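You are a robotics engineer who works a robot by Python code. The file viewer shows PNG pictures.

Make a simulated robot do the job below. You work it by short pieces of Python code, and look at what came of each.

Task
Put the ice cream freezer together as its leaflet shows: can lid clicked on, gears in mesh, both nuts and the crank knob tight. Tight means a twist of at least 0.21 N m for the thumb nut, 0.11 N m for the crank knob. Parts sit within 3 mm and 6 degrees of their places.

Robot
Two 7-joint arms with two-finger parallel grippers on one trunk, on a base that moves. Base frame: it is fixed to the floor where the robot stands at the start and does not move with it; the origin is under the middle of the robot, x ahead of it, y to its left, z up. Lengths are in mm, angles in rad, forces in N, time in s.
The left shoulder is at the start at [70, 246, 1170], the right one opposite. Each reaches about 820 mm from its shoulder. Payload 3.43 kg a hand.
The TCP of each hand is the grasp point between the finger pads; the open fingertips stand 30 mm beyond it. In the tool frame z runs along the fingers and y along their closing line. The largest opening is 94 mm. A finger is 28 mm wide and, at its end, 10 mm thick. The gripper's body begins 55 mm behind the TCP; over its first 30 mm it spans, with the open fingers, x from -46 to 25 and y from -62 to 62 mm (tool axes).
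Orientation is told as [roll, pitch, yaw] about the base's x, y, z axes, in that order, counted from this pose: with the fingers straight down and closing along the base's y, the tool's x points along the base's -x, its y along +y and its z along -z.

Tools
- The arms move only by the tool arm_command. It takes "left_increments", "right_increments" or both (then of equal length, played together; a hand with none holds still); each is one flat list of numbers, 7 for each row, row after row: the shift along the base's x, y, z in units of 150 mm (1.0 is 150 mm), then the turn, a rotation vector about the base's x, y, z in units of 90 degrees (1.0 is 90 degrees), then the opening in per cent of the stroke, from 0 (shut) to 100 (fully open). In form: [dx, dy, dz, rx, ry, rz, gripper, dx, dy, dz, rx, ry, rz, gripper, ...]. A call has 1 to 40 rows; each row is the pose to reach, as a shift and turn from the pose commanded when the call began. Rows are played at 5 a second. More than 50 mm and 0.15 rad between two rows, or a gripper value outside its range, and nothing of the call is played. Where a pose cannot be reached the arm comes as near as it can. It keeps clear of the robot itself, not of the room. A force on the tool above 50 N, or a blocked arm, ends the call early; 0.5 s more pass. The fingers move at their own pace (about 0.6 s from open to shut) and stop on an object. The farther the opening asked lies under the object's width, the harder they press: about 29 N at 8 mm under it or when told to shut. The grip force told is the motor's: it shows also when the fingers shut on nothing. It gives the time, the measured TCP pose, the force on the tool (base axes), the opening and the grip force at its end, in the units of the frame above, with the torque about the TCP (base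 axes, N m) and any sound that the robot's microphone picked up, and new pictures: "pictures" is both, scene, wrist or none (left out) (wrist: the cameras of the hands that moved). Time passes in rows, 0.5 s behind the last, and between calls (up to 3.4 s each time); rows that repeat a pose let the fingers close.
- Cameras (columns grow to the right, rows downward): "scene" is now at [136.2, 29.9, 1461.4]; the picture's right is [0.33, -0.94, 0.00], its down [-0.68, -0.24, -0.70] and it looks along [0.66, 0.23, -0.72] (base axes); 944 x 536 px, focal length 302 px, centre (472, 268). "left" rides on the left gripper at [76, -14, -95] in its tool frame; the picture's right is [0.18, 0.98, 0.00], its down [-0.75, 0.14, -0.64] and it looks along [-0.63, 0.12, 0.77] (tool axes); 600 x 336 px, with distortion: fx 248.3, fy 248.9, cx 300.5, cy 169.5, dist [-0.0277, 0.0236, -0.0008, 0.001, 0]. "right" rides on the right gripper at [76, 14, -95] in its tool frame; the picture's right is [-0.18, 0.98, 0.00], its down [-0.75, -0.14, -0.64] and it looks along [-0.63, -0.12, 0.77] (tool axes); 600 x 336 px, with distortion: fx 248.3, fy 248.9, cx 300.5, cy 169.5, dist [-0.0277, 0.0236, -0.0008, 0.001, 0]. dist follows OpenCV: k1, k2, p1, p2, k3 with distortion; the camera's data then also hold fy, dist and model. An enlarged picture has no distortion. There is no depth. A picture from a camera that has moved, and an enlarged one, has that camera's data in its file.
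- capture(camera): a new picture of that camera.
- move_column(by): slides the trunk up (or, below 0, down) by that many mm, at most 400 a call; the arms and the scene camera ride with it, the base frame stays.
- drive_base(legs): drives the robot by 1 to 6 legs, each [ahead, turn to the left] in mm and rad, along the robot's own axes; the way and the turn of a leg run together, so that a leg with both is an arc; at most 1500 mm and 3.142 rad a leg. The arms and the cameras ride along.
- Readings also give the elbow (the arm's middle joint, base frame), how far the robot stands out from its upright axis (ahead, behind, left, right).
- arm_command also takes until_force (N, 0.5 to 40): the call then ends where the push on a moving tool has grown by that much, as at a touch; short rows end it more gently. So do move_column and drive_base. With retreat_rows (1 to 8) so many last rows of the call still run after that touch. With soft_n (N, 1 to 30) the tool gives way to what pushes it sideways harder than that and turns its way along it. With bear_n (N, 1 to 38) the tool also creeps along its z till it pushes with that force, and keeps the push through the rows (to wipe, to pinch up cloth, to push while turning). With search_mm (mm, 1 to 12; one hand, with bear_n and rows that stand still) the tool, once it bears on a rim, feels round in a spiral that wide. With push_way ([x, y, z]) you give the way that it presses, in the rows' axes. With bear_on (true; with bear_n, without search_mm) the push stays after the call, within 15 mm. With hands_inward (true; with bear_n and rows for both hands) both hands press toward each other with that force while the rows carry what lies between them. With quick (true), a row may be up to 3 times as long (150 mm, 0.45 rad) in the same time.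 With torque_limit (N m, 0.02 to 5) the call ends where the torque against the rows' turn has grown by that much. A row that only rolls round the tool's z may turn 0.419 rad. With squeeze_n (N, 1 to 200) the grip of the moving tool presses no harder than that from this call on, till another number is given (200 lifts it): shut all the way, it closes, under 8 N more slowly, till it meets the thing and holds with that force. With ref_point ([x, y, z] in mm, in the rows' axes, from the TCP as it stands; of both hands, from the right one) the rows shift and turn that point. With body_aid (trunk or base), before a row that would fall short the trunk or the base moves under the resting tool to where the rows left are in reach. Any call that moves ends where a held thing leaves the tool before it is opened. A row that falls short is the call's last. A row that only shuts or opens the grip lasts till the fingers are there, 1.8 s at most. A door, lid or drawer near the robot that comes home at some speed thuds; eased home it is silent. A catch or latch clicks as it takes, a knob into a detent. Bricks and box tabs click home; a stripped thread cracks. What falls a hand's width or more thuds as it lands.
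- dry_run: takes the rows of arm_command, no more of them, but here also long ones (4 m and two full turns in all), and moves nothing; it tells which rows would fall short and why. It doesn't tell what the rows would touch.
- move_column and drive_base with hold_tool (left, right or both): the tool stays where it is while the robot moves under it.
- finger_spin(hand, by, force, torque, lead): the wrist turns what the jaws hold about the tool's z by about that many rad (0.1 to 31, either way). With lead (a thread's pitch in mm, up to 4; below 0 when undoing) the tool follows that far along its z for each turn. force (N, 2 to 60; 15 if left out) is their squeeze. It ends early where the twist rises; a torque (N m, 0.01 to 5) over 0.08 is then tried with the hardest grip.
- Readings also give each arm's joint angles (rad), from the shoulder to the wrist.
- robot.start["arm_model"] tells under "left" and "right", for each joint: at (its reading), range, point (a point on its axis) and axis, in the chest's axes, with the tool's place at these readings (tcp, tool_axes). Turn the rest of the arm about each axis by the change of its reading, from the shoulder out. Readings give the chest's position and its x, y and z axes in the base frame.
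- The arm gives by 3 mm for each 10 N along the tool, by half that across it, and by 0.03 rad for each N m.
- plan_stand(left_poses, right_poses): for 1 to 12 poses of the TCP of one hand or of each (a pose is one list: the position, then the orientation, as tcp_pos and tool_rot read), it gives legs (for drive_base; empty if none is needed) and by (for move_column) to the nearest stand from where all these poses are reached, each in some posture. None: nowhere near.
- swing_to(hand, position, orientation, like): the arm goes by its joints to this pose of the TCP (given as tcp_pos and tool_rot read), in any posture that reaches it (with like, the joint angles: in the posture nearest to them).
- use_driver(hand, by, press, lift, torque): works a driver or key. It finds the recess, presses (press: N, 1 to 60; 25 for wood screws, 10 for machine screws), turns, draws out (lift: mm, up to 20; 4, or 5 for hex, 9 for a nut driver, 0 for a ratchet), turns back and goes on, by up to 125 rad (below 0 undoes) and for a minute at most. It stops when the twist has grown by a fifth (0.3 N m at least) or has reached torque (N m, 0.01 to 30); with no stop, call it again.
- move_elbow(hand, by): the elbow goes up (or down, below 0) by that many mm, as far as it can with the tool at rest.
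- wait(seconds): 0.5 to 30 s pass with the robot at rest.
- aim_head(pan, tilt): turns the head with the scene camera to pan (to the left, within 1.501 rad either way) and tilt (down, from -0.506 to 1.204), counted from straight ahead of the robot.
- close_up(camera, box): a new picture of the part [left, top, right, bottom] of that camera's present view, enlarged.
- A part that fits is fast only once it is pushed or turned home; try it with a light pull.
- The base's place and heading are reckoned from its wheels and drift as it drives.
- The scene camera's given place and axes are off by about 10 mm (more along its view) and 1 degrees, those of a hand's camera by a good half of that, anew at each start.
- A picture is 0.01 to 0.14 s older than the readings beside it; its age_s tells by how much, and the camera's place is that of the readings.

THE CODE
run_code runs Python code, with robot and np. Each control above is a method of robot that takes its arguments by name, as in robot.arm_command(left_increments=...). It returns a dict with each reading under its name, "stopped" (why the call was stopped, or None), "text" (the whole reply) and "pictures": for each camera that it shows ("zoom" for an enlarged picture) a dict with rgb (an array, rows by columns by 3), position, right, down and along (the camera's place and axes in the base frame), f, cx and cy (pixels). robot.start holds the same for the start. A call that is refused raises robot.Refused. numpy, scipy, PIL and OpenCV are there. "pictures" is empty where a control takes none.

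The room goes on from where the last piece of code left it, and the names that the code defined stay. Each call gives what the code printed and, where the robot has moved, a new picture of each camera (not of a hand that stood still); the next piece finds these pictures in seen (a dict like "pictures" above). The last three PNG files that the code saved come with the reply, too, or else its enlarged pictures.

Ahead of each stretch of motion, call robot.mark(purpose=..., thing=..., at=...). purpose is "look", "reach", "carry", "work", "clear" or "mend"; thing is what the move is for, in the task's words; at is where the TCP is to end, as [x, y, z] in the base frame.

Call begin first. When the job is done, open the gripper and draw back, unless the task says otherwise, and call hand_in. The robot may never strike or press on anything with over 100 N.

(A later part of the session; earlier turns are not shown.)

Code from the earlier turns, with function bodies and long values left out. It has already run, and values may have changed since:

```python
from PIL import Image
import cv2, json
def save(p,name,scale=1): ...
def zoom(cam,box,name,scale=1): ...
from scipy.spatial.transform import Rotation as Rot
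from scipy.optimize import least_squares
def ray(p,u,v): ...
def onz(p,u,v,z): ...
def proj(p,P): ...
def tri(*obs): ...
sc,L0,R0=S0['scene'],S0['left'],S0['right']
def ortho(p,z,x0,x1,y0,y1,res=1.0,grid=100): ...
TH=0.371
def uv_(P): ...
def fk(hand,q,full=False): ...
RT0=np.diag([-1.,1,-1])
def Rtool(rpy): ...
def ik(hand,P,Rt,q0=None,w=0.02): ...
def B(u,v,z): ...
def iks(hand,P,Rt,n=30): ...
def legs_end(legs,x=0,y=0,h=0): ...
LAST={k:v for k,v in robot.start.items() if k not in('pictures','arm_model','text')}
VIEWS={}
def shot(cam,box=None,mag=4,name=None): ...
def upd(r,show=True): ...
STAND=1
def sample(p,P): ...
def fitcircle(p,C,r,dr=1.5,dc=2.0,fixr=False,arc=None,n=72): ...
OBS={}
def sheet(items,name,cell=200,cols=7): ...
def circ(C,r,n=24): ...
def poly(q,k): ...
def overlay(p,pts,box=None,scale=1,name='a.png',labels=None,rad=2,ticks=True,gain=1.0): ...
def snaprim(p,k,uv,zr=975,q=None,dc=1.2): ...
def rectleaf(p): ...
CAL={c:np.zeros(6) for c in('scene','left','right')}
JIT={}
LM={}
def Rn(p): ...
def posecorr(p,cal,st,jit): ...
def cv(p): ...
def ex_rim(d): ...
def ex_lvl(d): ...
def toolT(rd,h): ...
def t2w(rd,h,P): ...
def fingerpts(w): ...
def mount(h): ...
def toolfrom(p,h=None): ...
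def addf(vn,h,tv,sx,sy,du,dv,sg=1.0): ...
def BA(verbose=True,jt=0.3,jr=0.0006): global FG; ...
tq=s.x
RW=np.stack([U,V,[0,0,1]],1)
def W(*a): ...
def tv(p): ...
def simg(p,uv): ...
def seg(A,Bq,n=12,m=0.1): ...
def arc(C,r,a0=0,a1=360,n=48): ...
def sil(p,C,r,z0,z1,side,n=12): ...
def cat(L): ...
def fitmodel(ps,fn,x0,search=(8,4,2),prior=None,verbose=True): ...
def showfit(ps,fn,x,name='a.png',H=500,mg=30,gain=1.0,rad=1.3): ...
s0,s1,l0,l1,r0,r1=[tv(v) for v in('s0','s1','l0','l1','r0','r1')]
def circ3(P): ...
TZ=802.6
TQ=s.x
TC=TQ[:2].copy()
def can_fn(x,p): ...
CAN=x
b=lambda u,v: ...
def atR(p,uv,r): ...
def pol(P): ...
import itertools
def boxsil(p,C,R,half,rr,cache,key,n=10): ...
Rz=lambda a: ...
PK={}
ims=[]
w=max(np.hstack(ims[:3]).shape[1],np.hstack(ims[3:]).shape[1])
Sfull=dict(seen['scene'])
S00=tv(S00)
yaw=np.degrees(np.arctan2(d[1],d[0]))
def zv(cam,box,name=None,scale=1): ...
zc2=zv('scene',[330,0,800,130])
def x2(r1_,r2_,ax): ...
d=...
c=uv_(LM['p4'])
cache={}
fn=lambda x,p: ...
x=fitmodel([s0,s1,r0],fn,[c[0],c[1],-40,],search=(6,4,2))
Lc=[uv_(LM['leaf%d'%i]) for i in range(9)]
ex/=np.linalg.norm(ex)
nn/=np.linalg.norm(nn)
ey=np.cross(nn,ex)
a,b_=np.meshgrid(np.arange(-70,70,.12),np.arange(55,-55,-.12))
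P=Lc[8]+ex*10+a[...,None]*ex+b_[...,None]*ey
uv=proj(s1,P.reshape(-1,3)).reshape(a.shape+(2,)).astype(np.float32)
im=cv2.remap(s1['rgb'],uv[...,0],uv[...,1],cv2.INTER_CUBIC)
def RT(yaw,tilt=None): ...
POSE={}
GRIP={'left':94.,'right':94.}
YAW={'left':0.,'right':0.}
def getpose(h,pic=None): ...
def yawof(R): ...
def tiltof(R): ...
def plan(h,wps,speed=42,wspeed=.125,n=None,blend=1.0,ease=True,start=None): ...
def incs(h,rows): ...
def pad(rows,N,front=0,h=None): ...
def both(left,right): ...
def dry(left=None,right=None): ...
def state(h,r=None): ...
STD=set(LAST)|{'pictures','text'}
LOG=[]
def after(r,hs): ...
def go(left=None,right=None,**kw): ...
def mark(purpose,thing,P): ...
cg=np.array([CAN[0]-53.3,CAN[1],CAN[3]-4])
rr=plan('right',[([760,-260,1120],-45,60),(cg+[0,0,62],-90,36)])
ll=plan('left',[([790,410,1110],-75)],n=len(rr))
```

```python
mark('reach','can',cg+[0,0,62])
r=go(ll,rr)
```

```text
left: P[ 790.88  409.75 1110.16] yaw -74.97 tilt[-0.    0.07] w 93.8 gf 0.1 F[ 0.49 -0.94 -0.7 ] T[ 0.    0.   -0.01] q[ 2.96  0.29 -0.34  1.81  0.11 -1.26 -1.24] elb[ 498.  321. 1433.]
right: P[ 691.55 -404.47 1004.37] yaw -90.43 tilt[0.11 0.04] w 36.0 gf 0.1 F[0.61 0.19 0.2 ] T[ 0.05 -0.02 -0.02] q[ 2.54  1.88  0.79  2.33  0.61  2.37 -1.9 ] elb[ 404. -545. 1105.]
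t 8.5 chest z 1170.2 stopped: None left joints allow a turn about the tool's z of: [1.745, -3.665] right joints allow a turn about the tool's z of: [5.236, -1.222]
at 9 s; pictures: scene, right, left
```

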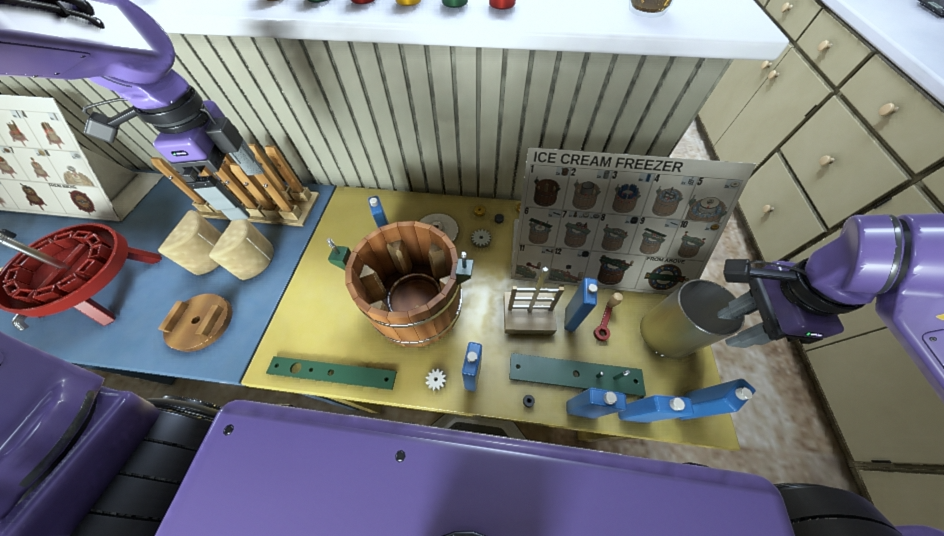

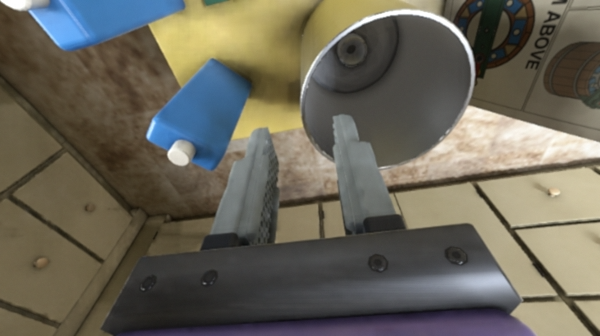

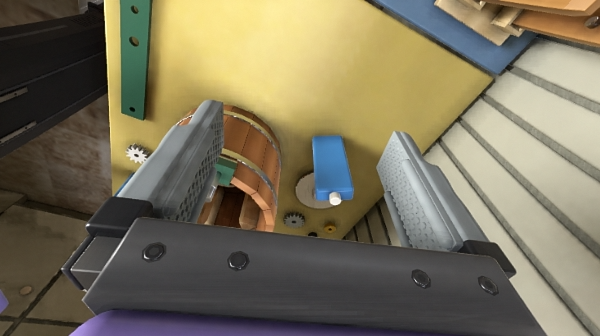

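```python
shot('left',[0,0,420,250],4,'l2'); shot('right',[0,0,500,190],3,'r2')
l2,r2=tv('l2'),tv('r2')
CR=dict(tpA=4.45,tpB=4.45,tpC=6.45,tpI=4.45,tpP=11.4,wg=4.2,sp1=4.75,lpA=4.75,lpB=4.75,lpC=6.75,crank=15.8,gg=5.25,nut1=4.1,**{'p%d'%i:7.5 for i in range(1,7)})
def addobs(vn,names,name='c.png',dc=1.5):
    p=cv(vn); items=[]
    for n in names:
        P=LM[n]
        if n.startswith('rim'):
            uv=snaprim(p,int(n[3:]),proj(p,P),P[2],dc=dc); pl=[uv]; h=25; sg=1.2
        else:
            C,rr,s=fitcircle(p,P,CR[n],dr=.25,dc=dc); uv=proj(p,C); pc=proj(p,circ(C,rr)); pl=[pc,uv]; h=np.abs(pc-uv).max()*1.7; sg=max(1,.4*p['f']/np.linalg.norm(P-p['position'])) if n[0]=='p' else 1
        e=(uv-proj(p,P))*np.linalg.norm(P-p['position'])/p['f']
        OBS[n,vn]=(*uv,sg); items.append((p,uv,h,pl,f'{n} {e[0]:.1f} {e[1]:.1f}'))
    return items
it=addobs('l2',['tpA','tpC','tpI','tpB','wg','gg','nut1','p6','rim5','rim6','rim7','rim4'][:3]+['wg','gg','nut1','p6','rim4','rim5','rim6','rim7'])+addobs('r2',['p4'])
sheet(it,'c.png',cell=140,cols=12)
cache={}; fn=lambda x,p: boxsil(p,[x[0],x[1],TZ+72],Rz(np.radians(x[2])),[27.7,12.15,72],3,cache,p['name'])
x=fitmodel([s0,s1,r0,r2],fn,[597.5,-411,-52],search=(12,6,3)); PK['p4']=np.r_[x,55.4,24.3,144]
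overlay(r2,np.vstack([proj(r2,arc([*CAN[:2],CAN[3]],CAN[2])[0]),proj(r2,cat(fn(x,r2))[0])]),None,1,'a.png',rad=1.5); save(l2,'b.png',.9)
```

```text
[ 598.02 -412.16  -48.21] med res 0.68 n 191
at 9 s; pictures: c.png, a.png, b.png
```

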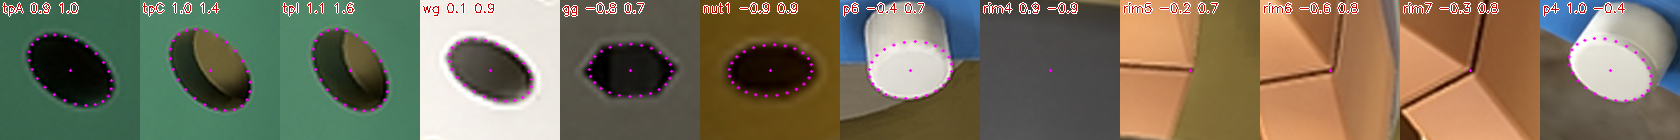

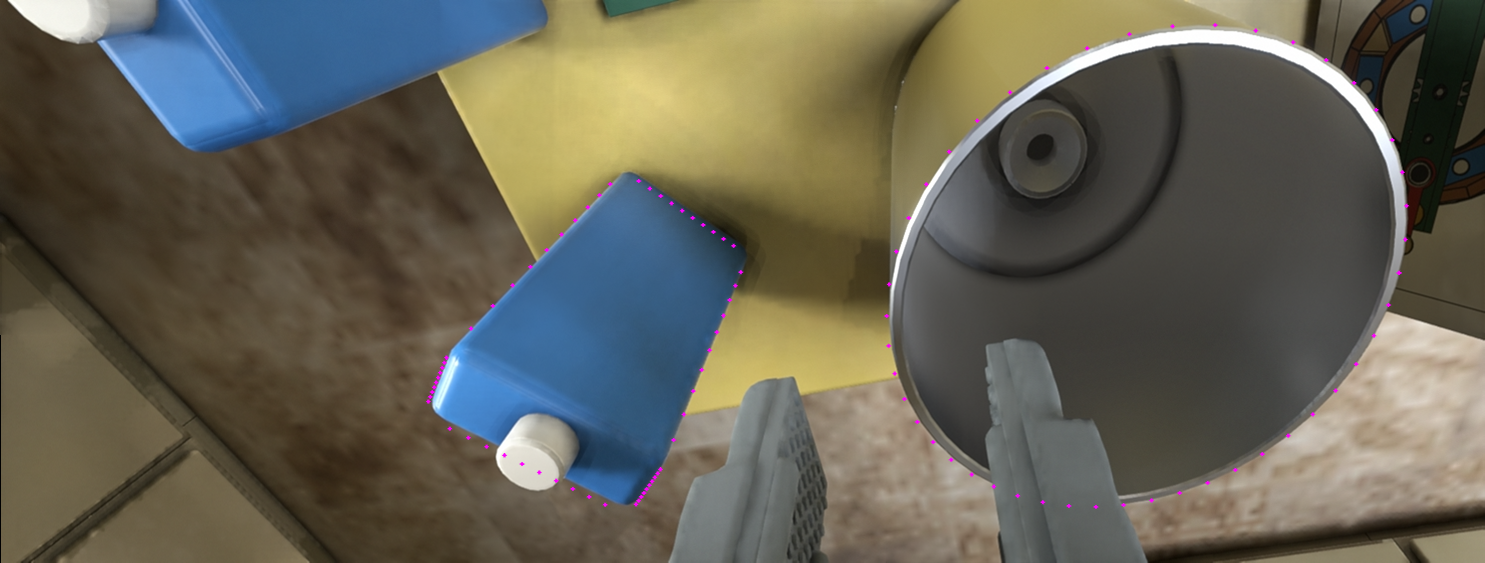

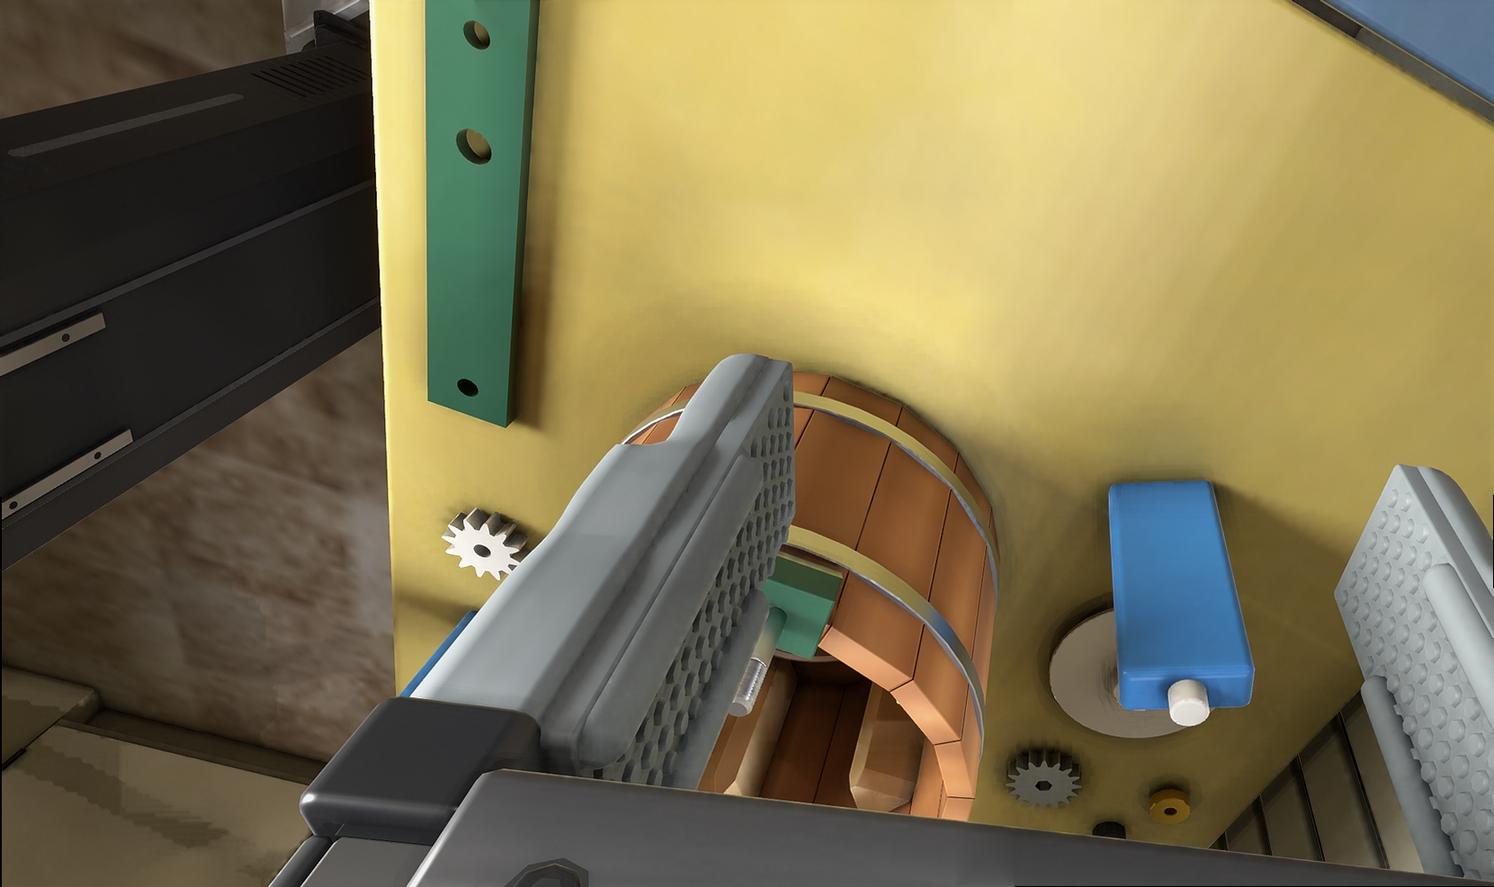

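```python
del OBS['rim4','l2']
BA()
def refresh():
    global TQ,TC,tq
    for v in VIEWS: globals()[v]=tv(v)
    ks=[k for k in range(1,17) if 'rim%d'%k in LM]; pts=np.array([uv_(LM['rim%d'%k]) for k in ks])
    s=least_squares(lambda q:(poly(q,ks)-pts[:,:2]).ravel(),TQ); TQ=s.x; TC=TQ[:2].copy(); tq=np.r_[W(*TC,0)[:2],TQ[2],TQ[3]+TH]
    print('tub',TC,pts[:,2].mean().round(2),'ang',(np.degrees(TQ[3])+80).round(2),'tp z',LM['tpA'][2].round(2))
refresh()
def can_fn(x,p):
    C=[x[0],x[1]]; d=np.degrees(np.arctan2(x[1]-p['position'][1],x[0]-p['position'][0]))
    L=[sil(p,C,x[2],TZ+10,x[3]-10,s) for s in(-1,1)] if p['name']!='r2' else [arc([*C,x[3]],x[2],d+70,d+290)]
    if p['name'] in('s1','r1','l0','r2'): L.append(arc([*C,x[3]],x[2],d-70,d+70))
    if p['name'] in('s1','r0','r1'): L.append(arc([*C,TZ],x[2],d+110,d+250))
    return L
CAN=fitmodel([s1,l0,r0,r1,r2],can_fn,CAN,search=(6,3))
for z in (812,816,820,824): print(z,fitcircle(r2,onz(r2,1041,147,z),4.5,dr=1,dc=1)[:2],fitcircle(r2,onz(r2,1043,149,z),14,dr=2,dc=1)[:2])
cache={}; x=fitmodel([s0,s1,r0,r2],fn,[*uv_(LM['p4'])[:2],-50],search=(12,6,3)); PK['p4']=np.r_[x,55.4,24.3,144]; showfit([s1,r2],fn,x,'a.png',400); print(uv_(LM['p4']))
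o,d=ray(l2,118/.9,375/.9); print('column',o+d*(-20-o[1])/d[1], uv_(LAST['chest position']))
```

```text
scene [ 5.58  0.83 -8.18] [-0.04 -0.69  0.01] sd [0.62 0.59 0.43] [0.06 0.06 0.03]
left [-2.57 -1.69  2.4 ] [ 0.57 -0.45  0.07] sd [0.17 0.28 0.44] [0.07 0.05 0.05]
right [-1.89 -4.76 -2.89] [-0.01 -0.11 -0.15] sd [0.2  0.3  0.48] [0.08 0.06 0.04]
FG [13.68  0.65 29.97] stands {0: (array([2.72, 6.49]), 0.45)}
finger res [ 0.6  0.2  0.1 -0.6 -0.4 -0.6 -0.3  1.4 -0.9  0.7  0.8 -2.4  0.5  0.6 -0.1 -0.5 -0.7  0.   0.6 -0.8 -0.   0.7 -0.3  0.5  0.3  0.   0.2 -1.2]
l0 18 rms 0.84 jit [-0.08 -0.05  0.05] [ 0.    0.   -0.01] [('rim6', 3.3)]
l1 9 rms 0.48 jit [ 0.15 -0.02  0.03] [ 0.   -0.    0.01] []
l2 10 rms 0.38 jit [-0.14  0.16  0.05] [0.   0.01 0.  ] []
r0 9 rms 0.35 jit [0.17 0.17 0.07] [ 0.02 -0.02 -0.  ] []
r1 13 rms 0.29 jit [-0.03 -0.13 -0.11] [-0.03  0.    0.01] []
r2 1 rms 0.58 jit [-0.08 -0.07  0.1 ] [-0.01  0.   -0.  ] []
s0 36 rms 0.47 jit [-0.09 -0.11 -0.02] [-0.02  0.02 -0.  ] []
s1 44 rms 0.40 jit [ 0.1   0.07 -0.17] [ 0.01 -0.   -0.01] []
tub [746.9  155.89] 971.37 ang -0.0 tp z 807.74
[ 744.48 -404.8    54.74  948.35] med res 0.53 n 361
812 (array([ 744.77, -404.88,  812.  ]), np.float64(5.291939914205905)) (array([ 745.45, -403.4 ,  812.  ]), np.float64(16.392948921939304))
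816 (array([ 744.21, -403.72,  816.  ]), np.float64(5.194849398318314)) (array([ 744.88, -402.29,  816.  ]), np.float64(16.1512476272078))
820 (array([ 743.3 , -401.78,  820.  ]), np.float64(4.530980411184545)) (array([ 744.42, -401.18,  820.  ]), np.float64(15.950235057989877))
824 (array([ 742.78, -400.63,  824.  ]), np.float64(4.446119739327319)) (array([ 743.42, -400.08,  824.  ]), np.float64(15.54283770062502))
[ 598.14 -411.78  -48.18] med res 0.77 n 207
[ 598.21 -411.34  958.39]
column [292.76 -20.   664.12] [ 353.    -19.62 1170.2 ]
at 9 s; pictures: a.png
```

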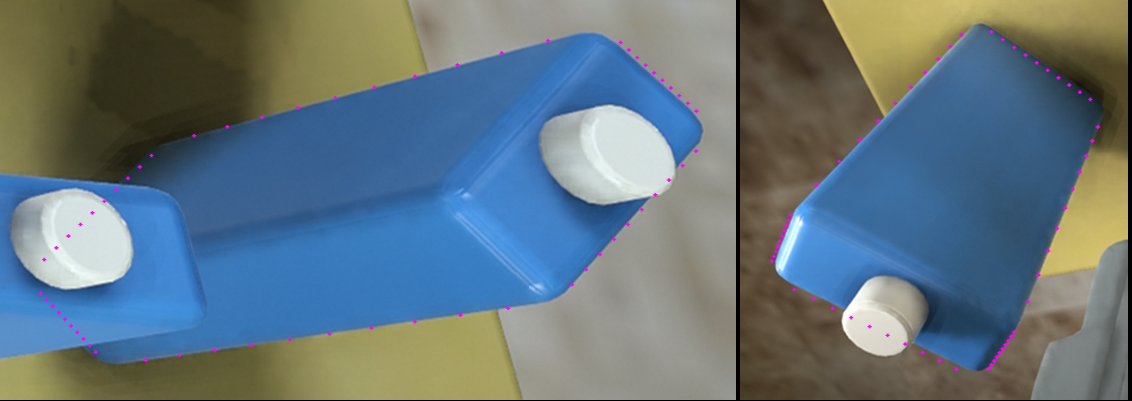

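```python
cg=np.array([CAN[0]-53.0,CAN[1],CAN[3]-12])
mark('reach','can',cg)
rows=plan('right',[(cg,-90,24)],speed=25)
k=rows[-1].copy(); k[7]=0
r=go(right=np.vstack([rows,rows[-1],k]))
```

```text
right: P[ 690.95 -404.52  936.05] yaw -89.71 tilt[0.09 0.24] w 6.6 gf 28.6 F[ 0.59  0.41 -0.1 ] T[-0.1  -0.01  0.01] q[ 2.5   1.96  0.62  2.32  0.56  2.15 -1.82] elb[ 390. -543. 1081.]
t 10.6 chest z 1170.1 stopped: None left_mean force: [-0.05, -0.05, 0.07] right_mean force: [0.01, 0.32, 0.23] right joints allow a turn about the tool's z of: [5.411, -1.222]
at 11 s; pictures: scene, right
```

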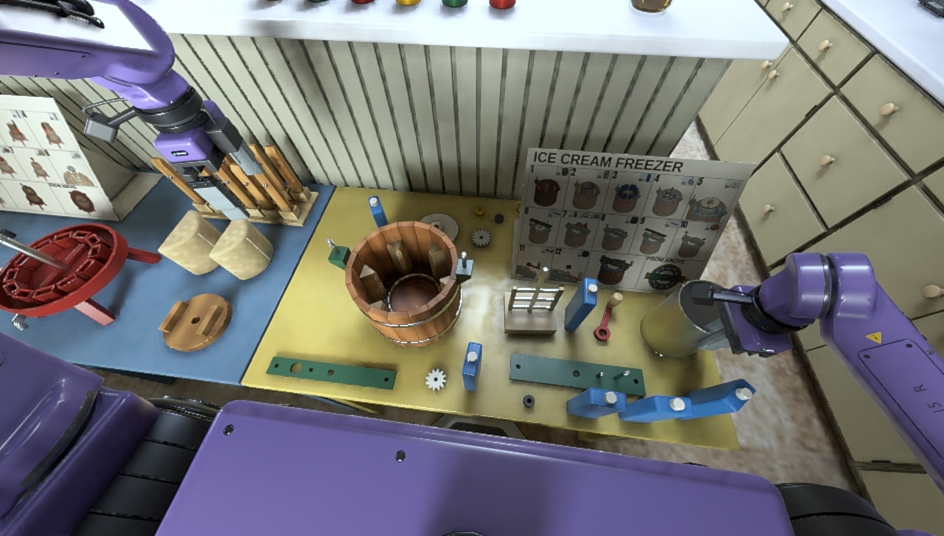

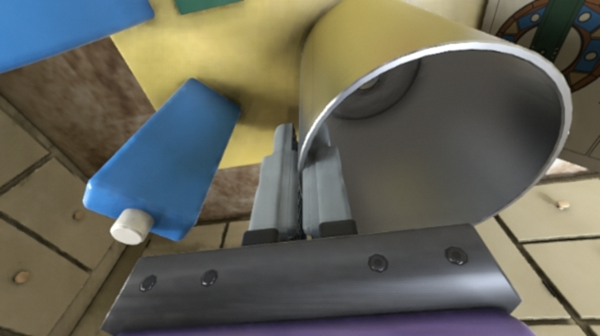

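```python
off=np.r_[CAN[:2],0]-np.r_[POSE['right'][0][:2],0]; hz=POSE['right'][0][2]-TZ; print(off,hz)
hv=np.r_[TC,0]-off+[0,0,971+14+hz]
rows=plan('right',[([691,-402,1125],-90),([692,-230,1182],-90),([hv[0],115,1182],-90),(hv+[0,0,25],-90),(hv,-90)],speed=40,blend=.8)
d=dry(right=rows)
if 'every row' in d['text']:
    mark('carry','can',hv); r=go(right=rows)
```

```text
[53.53 -0.27  0.  ] 133.44600960144896
{'right': 22} every row is in reach
right: P[ 695.22  156.   1119.86] yaw -89.72 tilt[-0.08  0.26] w 6.6 gf 28.6 F[-0.19  0.07 -4.6 ] T[0.03 0.2  0.01] q[ 2.16 -0.2   1.47  1.38  1.63  1.79 -0.61] elb[ 654. -177. 1320.]
t 15.6 chest z 1170.2 stopped: None right joints allow a turn about the tool's z of: [3.665, -2.269]
at 16 s; pictures: scene, right
```

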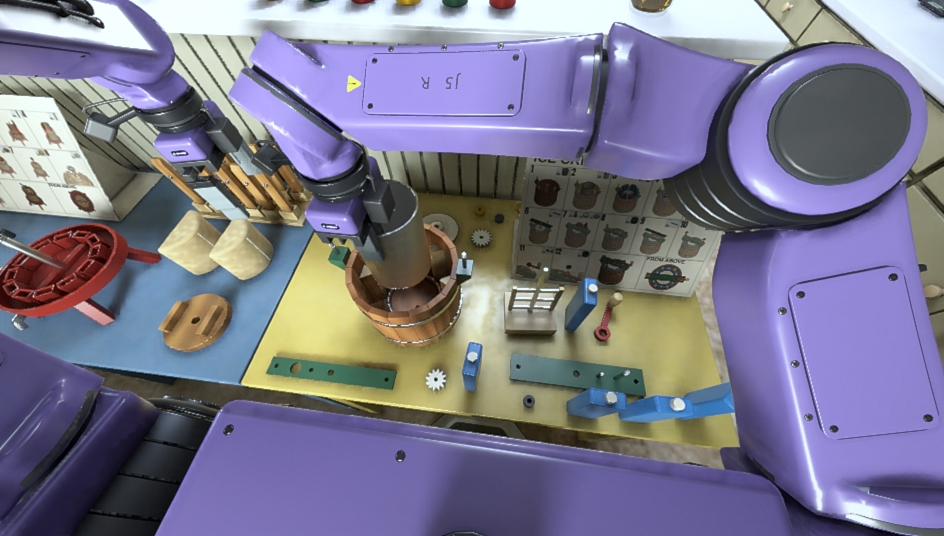

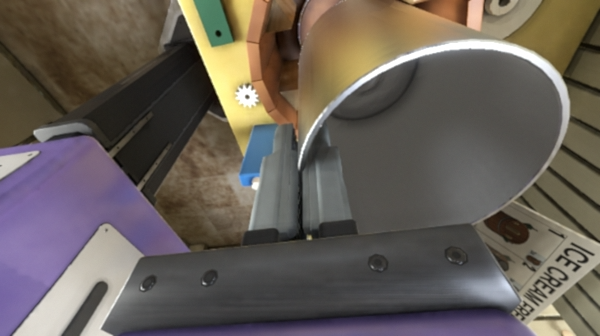

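```python
shot('scene',[335,170,480,345],6,'s3'); shot('right',[190,0,590,230],3,'r3'); shot('left',[130,90,330,240],4,'l3')
s3,r3,l3=tv('s3'),tv('r3'),tv('l3')
def cyl_local(p,C,R):
    q=dict(p); q['position']=R.T@(p['position']-C); return q
def tocyl(L,C,R): return [(a@R.T+C,t@R.T) for a,t in L]
def can3(x,p):
    C=x[:3]; R=Rot.from_rotvec(np.radians([x[3],x[4],0])).as_matrix(); q=cyl_local(p,C,R); d=np.degrees(np.arctan2(-q['position'][1],-q['position'][0])); r=54.75; H=145.7
    if p['cam']=='scene': L=[sil(q,[0,0],r,5,H-5,-1),sil(q,[0,0],r,5,35,1,6),arc([0,0,0],r,d+105,d+255),arc([0,0,H],r,d-95,d-40,12)]
    elif p['cam']=='right': L=[arc([0,0,H],r,d+30,d+270),sil(q,[0,0],r,10,H-30,1),sil(q,[0,0],r,10,H-60,-1)]
    else: L=[sil(q,[0,0],r,5,H-5,-1),sil(q,[0,0],r,5,H-5,1),arc([0,0,0],r,d+105,d+255)]
    return tocyl(L,C,R)
x0=np.r_[POSE['right'][0]+off-[0,0,hz],0,0]; print(x0)
x=fitmodel([s3,r3],can3,x0,search=(12,6,3)); showfit([s3,r3,l3],can3,x,'a.png',520); CH=x
it=addobs('r3',['tpA','wg','rim11','rim12','rim13','rim14','rim15'])+addobs('s3',['rim10','rim11','rim12','rim13','rim14','rim15','rim16','rim1','rim2']); sheet(it,'b.png',cell=120,cols=8)
```

```text
[748.75 155.73 986.42   0.     0.  ]
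[745.37 155.54 984.31  -0.21   1.2 ] med res 0.60 n 139
at 16 s; pictures: b.png
```

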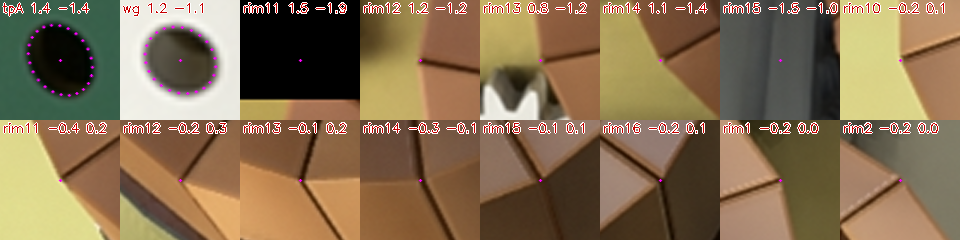

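```python
del OBS['rim11','r3'],OBS['rim15','r3']
def resect(vn,jt=1.5,jr=0.004,verbose=True):
    p=VIEWS[vn]; ns=[n for n,v in OBS if v==vn and n in LM]; X=np.array([LM[n] for n in ns]); o=np.array([OBS[n,vn] for n in ns])
    def f(j):
        R,t=posecorr(p,CAL[p['cam']],None,j); Q=(X-t)@R
        return np.r_[((Q[:,:2]/Q[:,2:]*p['f']+[p['cx'],p['cy']]-o[:,:2])/o[:,2:]).ravel(),j[:3]/jt,j[3:]/jr]
    s=least_squares(f,np.zeros(6),x_scale=[1,1,1,.002,.002,.002],loss='soft_l1'); JIT[vn]=s.x; globals()[vn]=tv(vn)
    if verbose: print(vn,'shift',RW.T@s.x[:3],'rot deg',np.degrees(RW.T@s.x[3:]),'rms',np.sqrt((s.fun[:-6]**2).mean()).round(2))
resect('r3'); resect('s3',.5,.001)
x=fitmodel([s3,r3],can3,CH,search=(6,3)); showfit([s3,r3],can3,x,'a.png',600); CH=x
print(LAST['right_tcp_pos'],uv_(LAST['right_tcp_pos']),LAST['right_tool_rot'],POSE['right'][0])
save(l3,'b.png')
```

```text
r3 shift [-0.77 -0.59  0.69] rot deg [-0.02  0.07 -0.01] rms 0.29
s3 shift [ 0.08 -0.05 -0.04] rot deg [-0.   -0.   -0.02] rms 0.28
[744.38 154.58 984.88  -0.44   1.32] med res 0.71 n 118
[590.5, 397.2, 1119.2] [ 694.33  156.09 1119.2 ] [-0.005, -0.002, -1.196] [ 695.22  156.   1119.86]
at 16 s; pictures: a.png, b.png
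```

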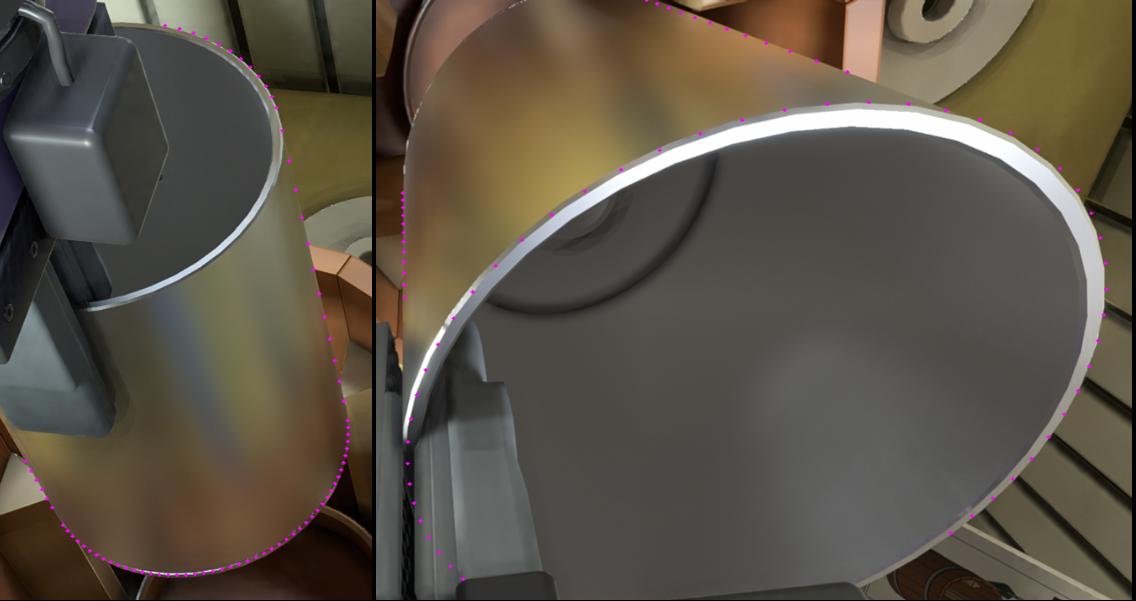

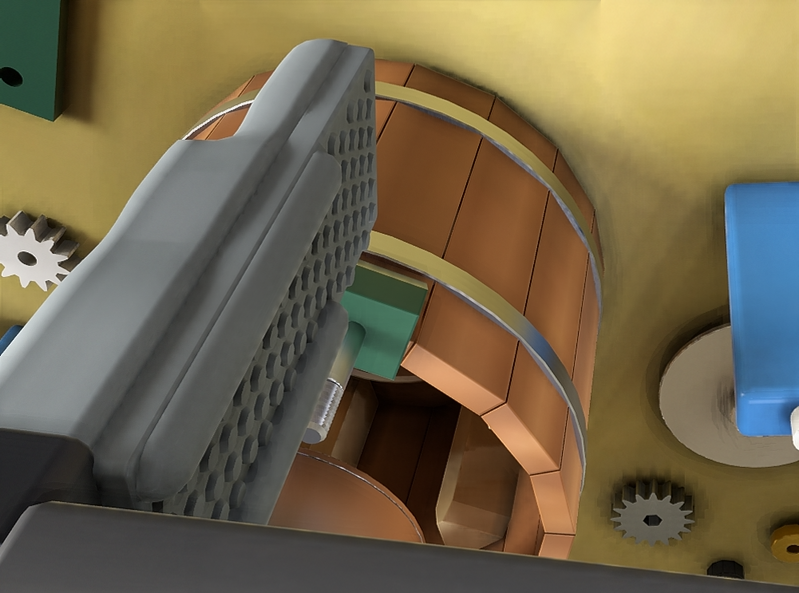

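```python
_c3=can3
def can3b(x,p):
    if p['cam']!='left': return _c3(x,p)
    C=x[:3]; R=Rot.from_rotvec(np.radians([x[3],x[4],0])).as_matrix()
    return tocyl([arc([0,0,0],54.75,25,95,24)],C,R)
x=fitmodel([s3,r3,l3],can3b,CH,search=(6,3)); CH=x
def retarget(h,Pobj,Ptgt,drot=(0,0,0)):
    """TCP pose that brings held point Pobj to Ptgt after turning by drot (deg, table axes)"""
    P,R=POSE[h]; D=Rot.from_rotvec(np.radians(drot)).as_matrix(); R2=D@R; y=yawof(R2); y=YAW[h]+(y-YAW[h]+180)%360-180
    return np.array(Ptgt,float)+D@(P-np.array(Pobj)),y,None,tiltof(R2)
dr=(-x[3]*.8,-x[4]*.9,0)
w1=retarget('right',x[:3],[*TC,945],dr); w2=retarget('right',x[:3],[*TC,843],dr); print(w1,w2)
mark('carry','can',w2[0]-[0,0,24])
r=go(right=plan('right',[w1,w2],speed=30))
print(uv_(r['right_tcp_pos']))
```

```text
[744.7  155.12 984.48  -0.13   1.18] med res 0.59 n 147
(array([ 694.92,  156.52, 1079.44]), np.float64(-89.72162439683497), None, array([ 0.03, -0.8 ,  0.  ])) (array([694.92, 156.52, 977.44]), np.float64(-89.72162439683497), None, array([ 0.03, -0.8 ,  0.  ]))
right: P[693.6  156.33 978.96] yaw -89.78 tilt[ 0.08 -1.06] w 6.6 gf 28.9 F[-0.14  1.02 -2.5 ] T[ 0.01  0.19 -0.01] q[ 1.94 -0.24  1.3   1.5   1.52  1.5  -0.37] elb[ 682. -167. 1258.]
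t 17.6 chest z 1169.5 stopped: None right joints allow a turn about the tool's z of: [3.316, -2.618]
[693.47 154.71 978.5 ]
at 18 s; pictures: scene, right
```

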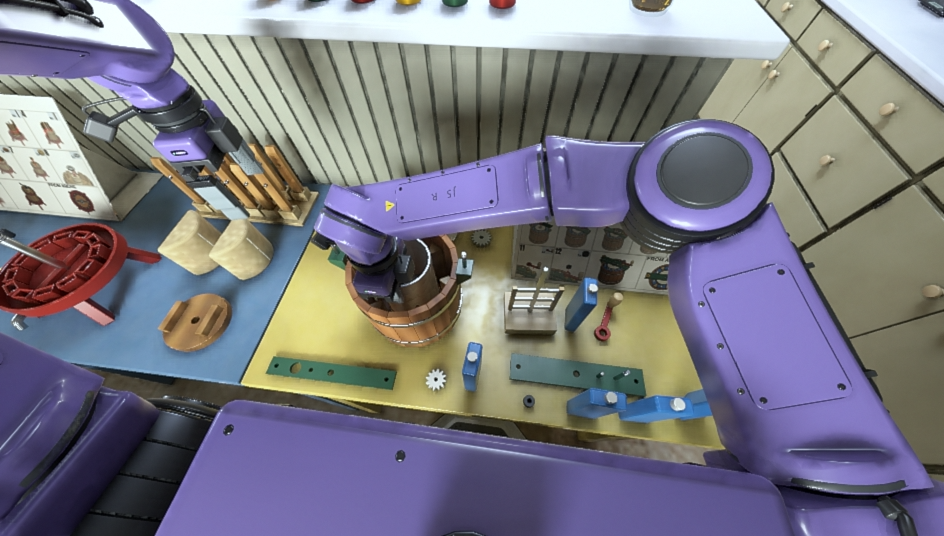

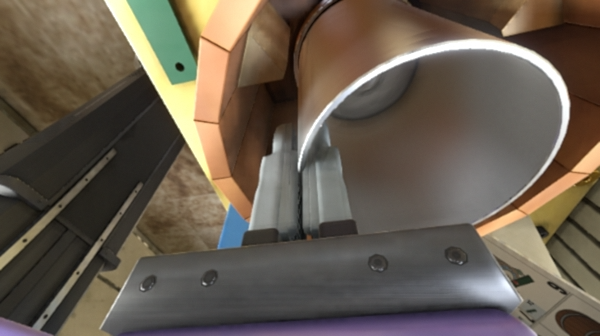

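```python
def rel(h,d,n=1,grip=None,dyaw=0,ease=False):
    P,R=POSE[h]; k0=np.r_[P,YAW[h],tiltof(R),GRIP[h] if grip is None else grip]; k1=k0.copy(); k1[:3]+=d; k1[3]+=dyaw
    return np.array([k0+(k1-k0)*(i+1)/n for i in range(n)])
def chain(h,steps,grip=None):
    """steps: (shift, rows[, dyaw[, grip]]) each relative to the step before"""
    P,R=POSE[h]; k=np.r_[P,YAW[h],tiltof(R),GRIP[h] if grip is None else grip]; out=[]
    for s in steps:
        d=np.zeros(8); d[:3]=s[0]
        if len(s)>2: d[3]=s[2]
        if len(s)>3: k[7]=s[3]
        for i in range(s[1]): k=k+d/s[1]; out.append(k.copy())
    return np.array(out)
mark('carry','can',[694.2,156,953])
r=go(right=chain('right',[([.7,.6,-5],1),([0,0,-25],5)]),until_force=6)
print(uv_(r['right_tcp_pos']))
```

```text
right: P[695.1  156.41 970.48] yaw -89.91 tilt[ 0.02 -0.8 ] w 6.6 gf 29.1 F[-1.35 -0.44 -4.2 ] T[ 0.01  0.22 -0.04] q[ 1.92 -0.25  1.29  1.49  1.51  1.49 -0.37] elb[ 682. -164. 1256.]
t 18.9 chest z 1170.7 stopped: stopped in row 4 (right hand): the force on the tool changed by as much as was asked; the commanded pose now lies on the row's line, as far along as the tool got right joints allow a turn about the tool's z of: [3.316, -2.618] stopped in row 4 (right hand): the force on the tool changed by as much as was asked; the commanded pose now lies on the row's line, as far along as the tool got
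[694.8  157.84 970.3 ]
at 19 s; pictures: scene, right
```

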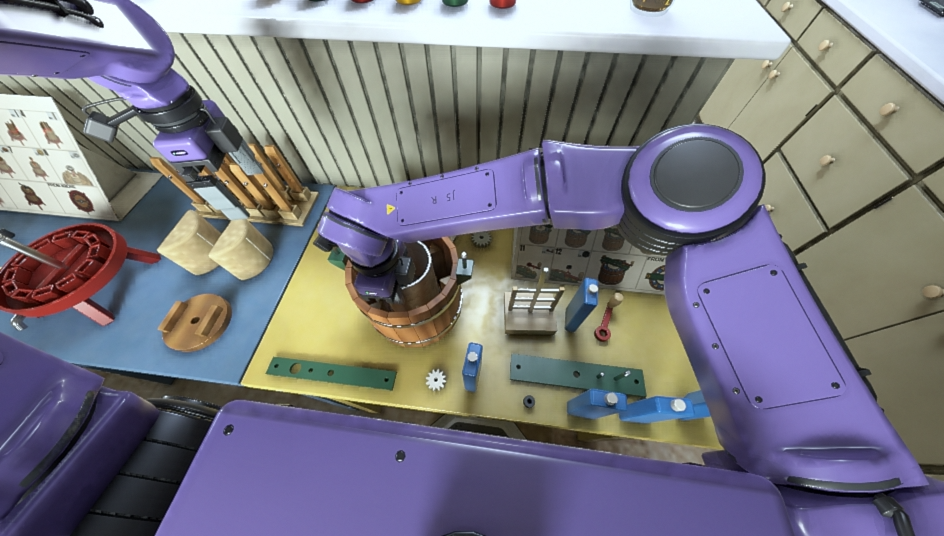

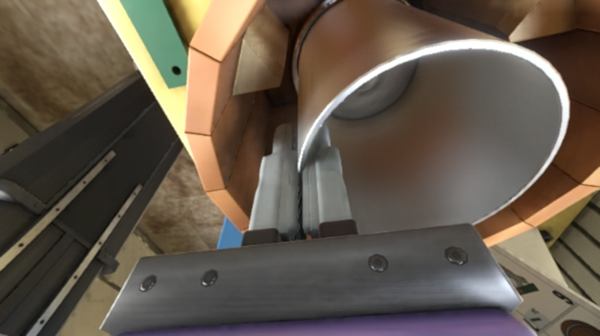

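```python
shot('right',[160,0,600,260],4,'r4'); shot('scene',[335,215,480,345],6,'s4'); s4=tv('s4'); r4=tv('r4')
it=addobs('r4',['tpA','rim12','rim13','rim14','rim15','rim1','rim2'],dc=2.5)+addobs('s4',['rim12','rim13','rim14','rim15','rim16','rim1']); sheet(it,'b.png',cell=120,cols=7)
resect('r4'); resect('s4',.5,.001)
def can4(x,p):
    C=x[:3]; R=Rot.from_rotvec(np.radians([x[3],x[4],0])).as_matrix(); q=cyl_local(p,C,R); d=np.degrees(np.arctan2(-q['position'][1],-q['position'][0])); r=54.75; H=145.7
    if p['cam']=='scene': L=[arc([0,0,H],r,d-95,d-30,12),sil(q,[0,0],r,H-30,H-3,-1,6)]
    else: L=[arc([0,0,H],r,d+30,d+270),sil(q,[0,0],r,10,H-30,1),sil(q,[0,0],r,10,H-60,-1),arc([0,0,0],r,d+110,d+170,20)]
    return tocyl(L,C,R)
x=fitmodel([s4,r4],can4,[*TC,835,0,0],search=(12,6,3))
pts=np.vstack([proj(r4,cat(can4(x,r4))[0])])
overlay(r4,pts,None,.9,'a.png',rad=1.3)
overlay(r4,np.vstack([proj(r4,arc([*TC,835],rr_,90,200,40)[0]) for rr_ in(56.5,59.5)]),[440,0,820,330],3,'c.png',rad=1.5,gain=1.5)
```

```text
r4 shift [ 0.53  0.61 -0.28] rot deg [-0.11  0.17 -0.16] rms 5.53
s4 shift [0.15 0.   0.03] rot deg [ 0.   -0.01 -0.01] rms 0.27
[747.84 156.76 834.65   0.09  -0.22] med res 0.46 n 83
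at 19 s; pictures: b.png, a.png, c.png
```

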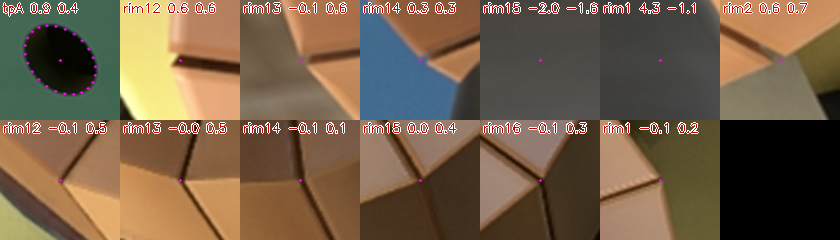

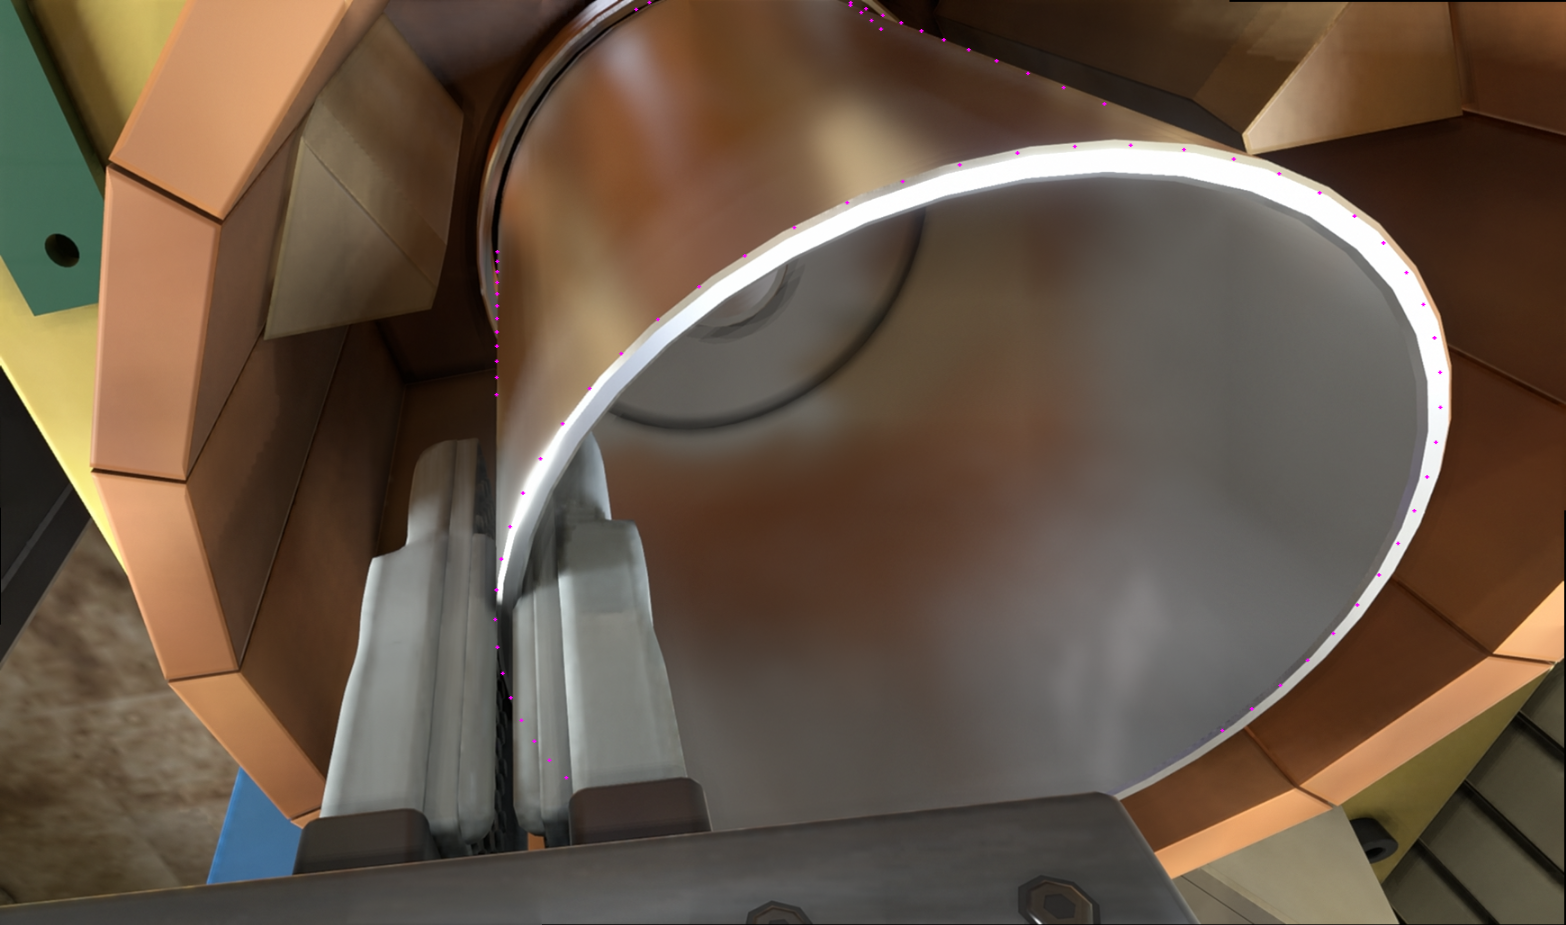

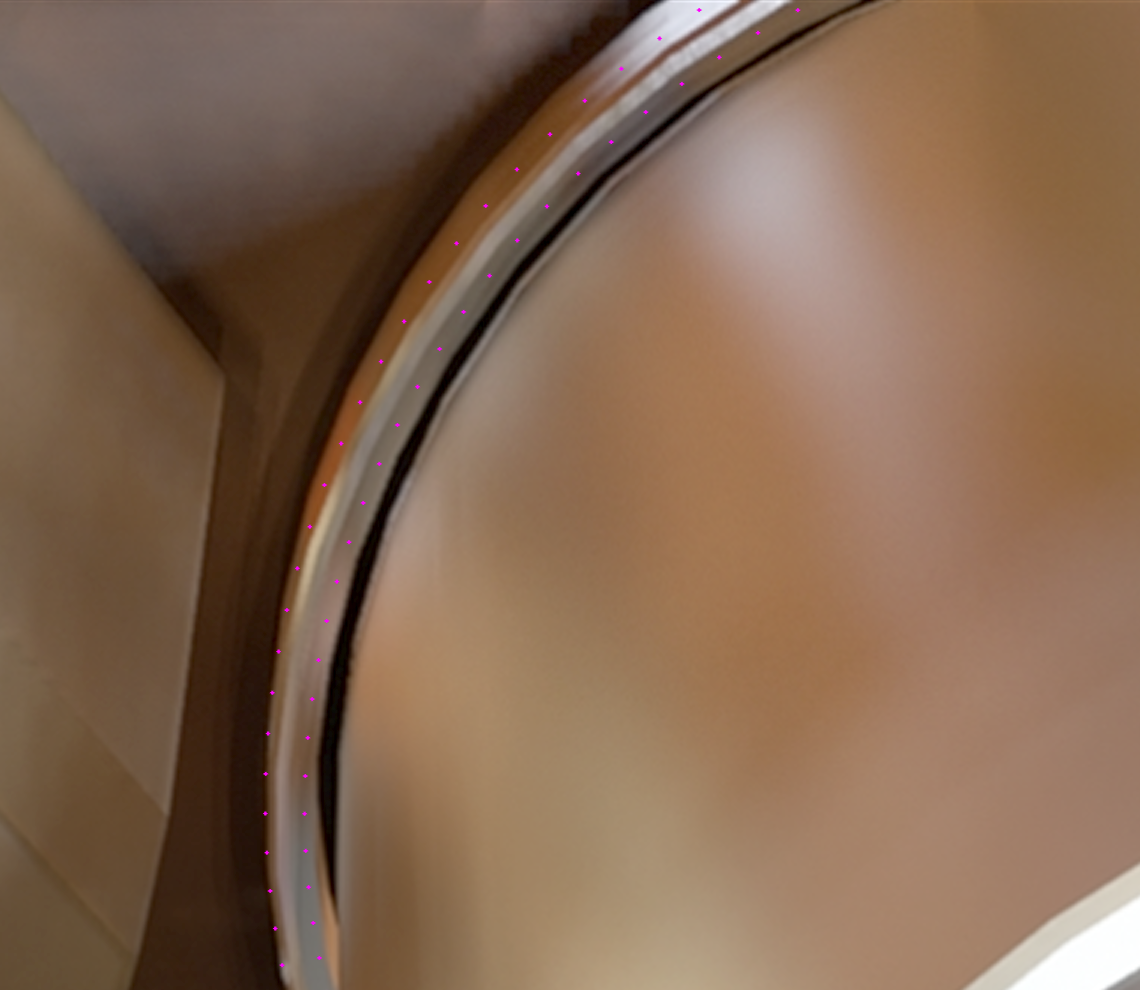

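```python
del OBS['rim15','r4'],OBS['rim1','r4']
r=go(right=chain('right',[([-1.0,-.6,-1],1),([0,0,-21],5)]),until_force=9)
print(uv_(r['right_tcp_pos']))
```

```text
right: P[692.06 157.67 968.46] yaw -90.12 tilt[ 0.15 -1.49] w 6.6 gf 29.0 F[-1.65 -0.65  0.  ] T[0.   0.15 0.  ] q[ 1.92 -0.25  1.29  1.5   1.5   1.48 -0.35] elb[ 683. -164. 1257.]
t 20.2 chest z 1169.1 stopped: stopped in row 4 (right hand): the force on the tool changed by as much as was asked; the commanded pose now lies on the row's line, as far along as the tool got right joints allow a turn about the tool's z of: [3.316, -2.618] stopped in row 4 (right hand): the force on the tool changed by as much as was asked; the commanded pose now lies on the row's line, as far along as the tool got
[692.23 157.87 970.3 ]
at 20 s; pictures: scene
```

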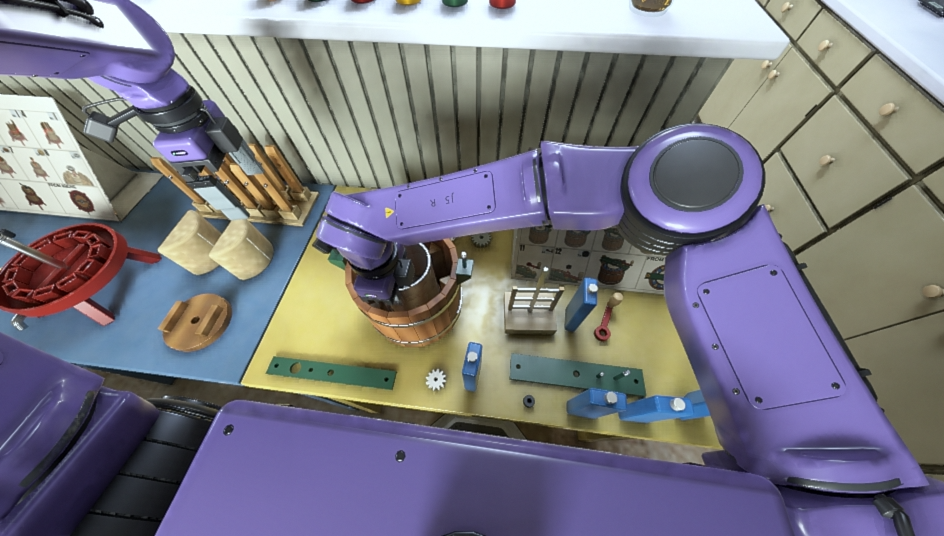

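```python
def wait(t=0.5,hs=('right',)):
    r=robot.wait(seconds=t); upd(r,False)
    for h in hs:
        print(h,'mean F',RW.T@np.array(r.get(h+'_mean force',r[h+'_ft_force'])),'T',RW.T@np.array(r[h+'_ft_torque']),uv_(r[h+'_tcp_pos']))
    return r
r=wait(1.0)
shot('right',[270,0,440,100],6,'r5'); r5=tv('r5'); overlay(r5,[],None,1.4,'a.png',gain=1.6)
shot('scene',[370,235,470,320],6,'s5'); s5=tv('s5'); overlay(s5,[],None,1.5,'b.png',gain=1.6)
```

```text
right mean F [-2.54 -0.33 -0.11] T [0.07 0.13 0.03] [692.66 156.21 970.2 ]
at 21 s; pictures: scene, a.png, b.png
```

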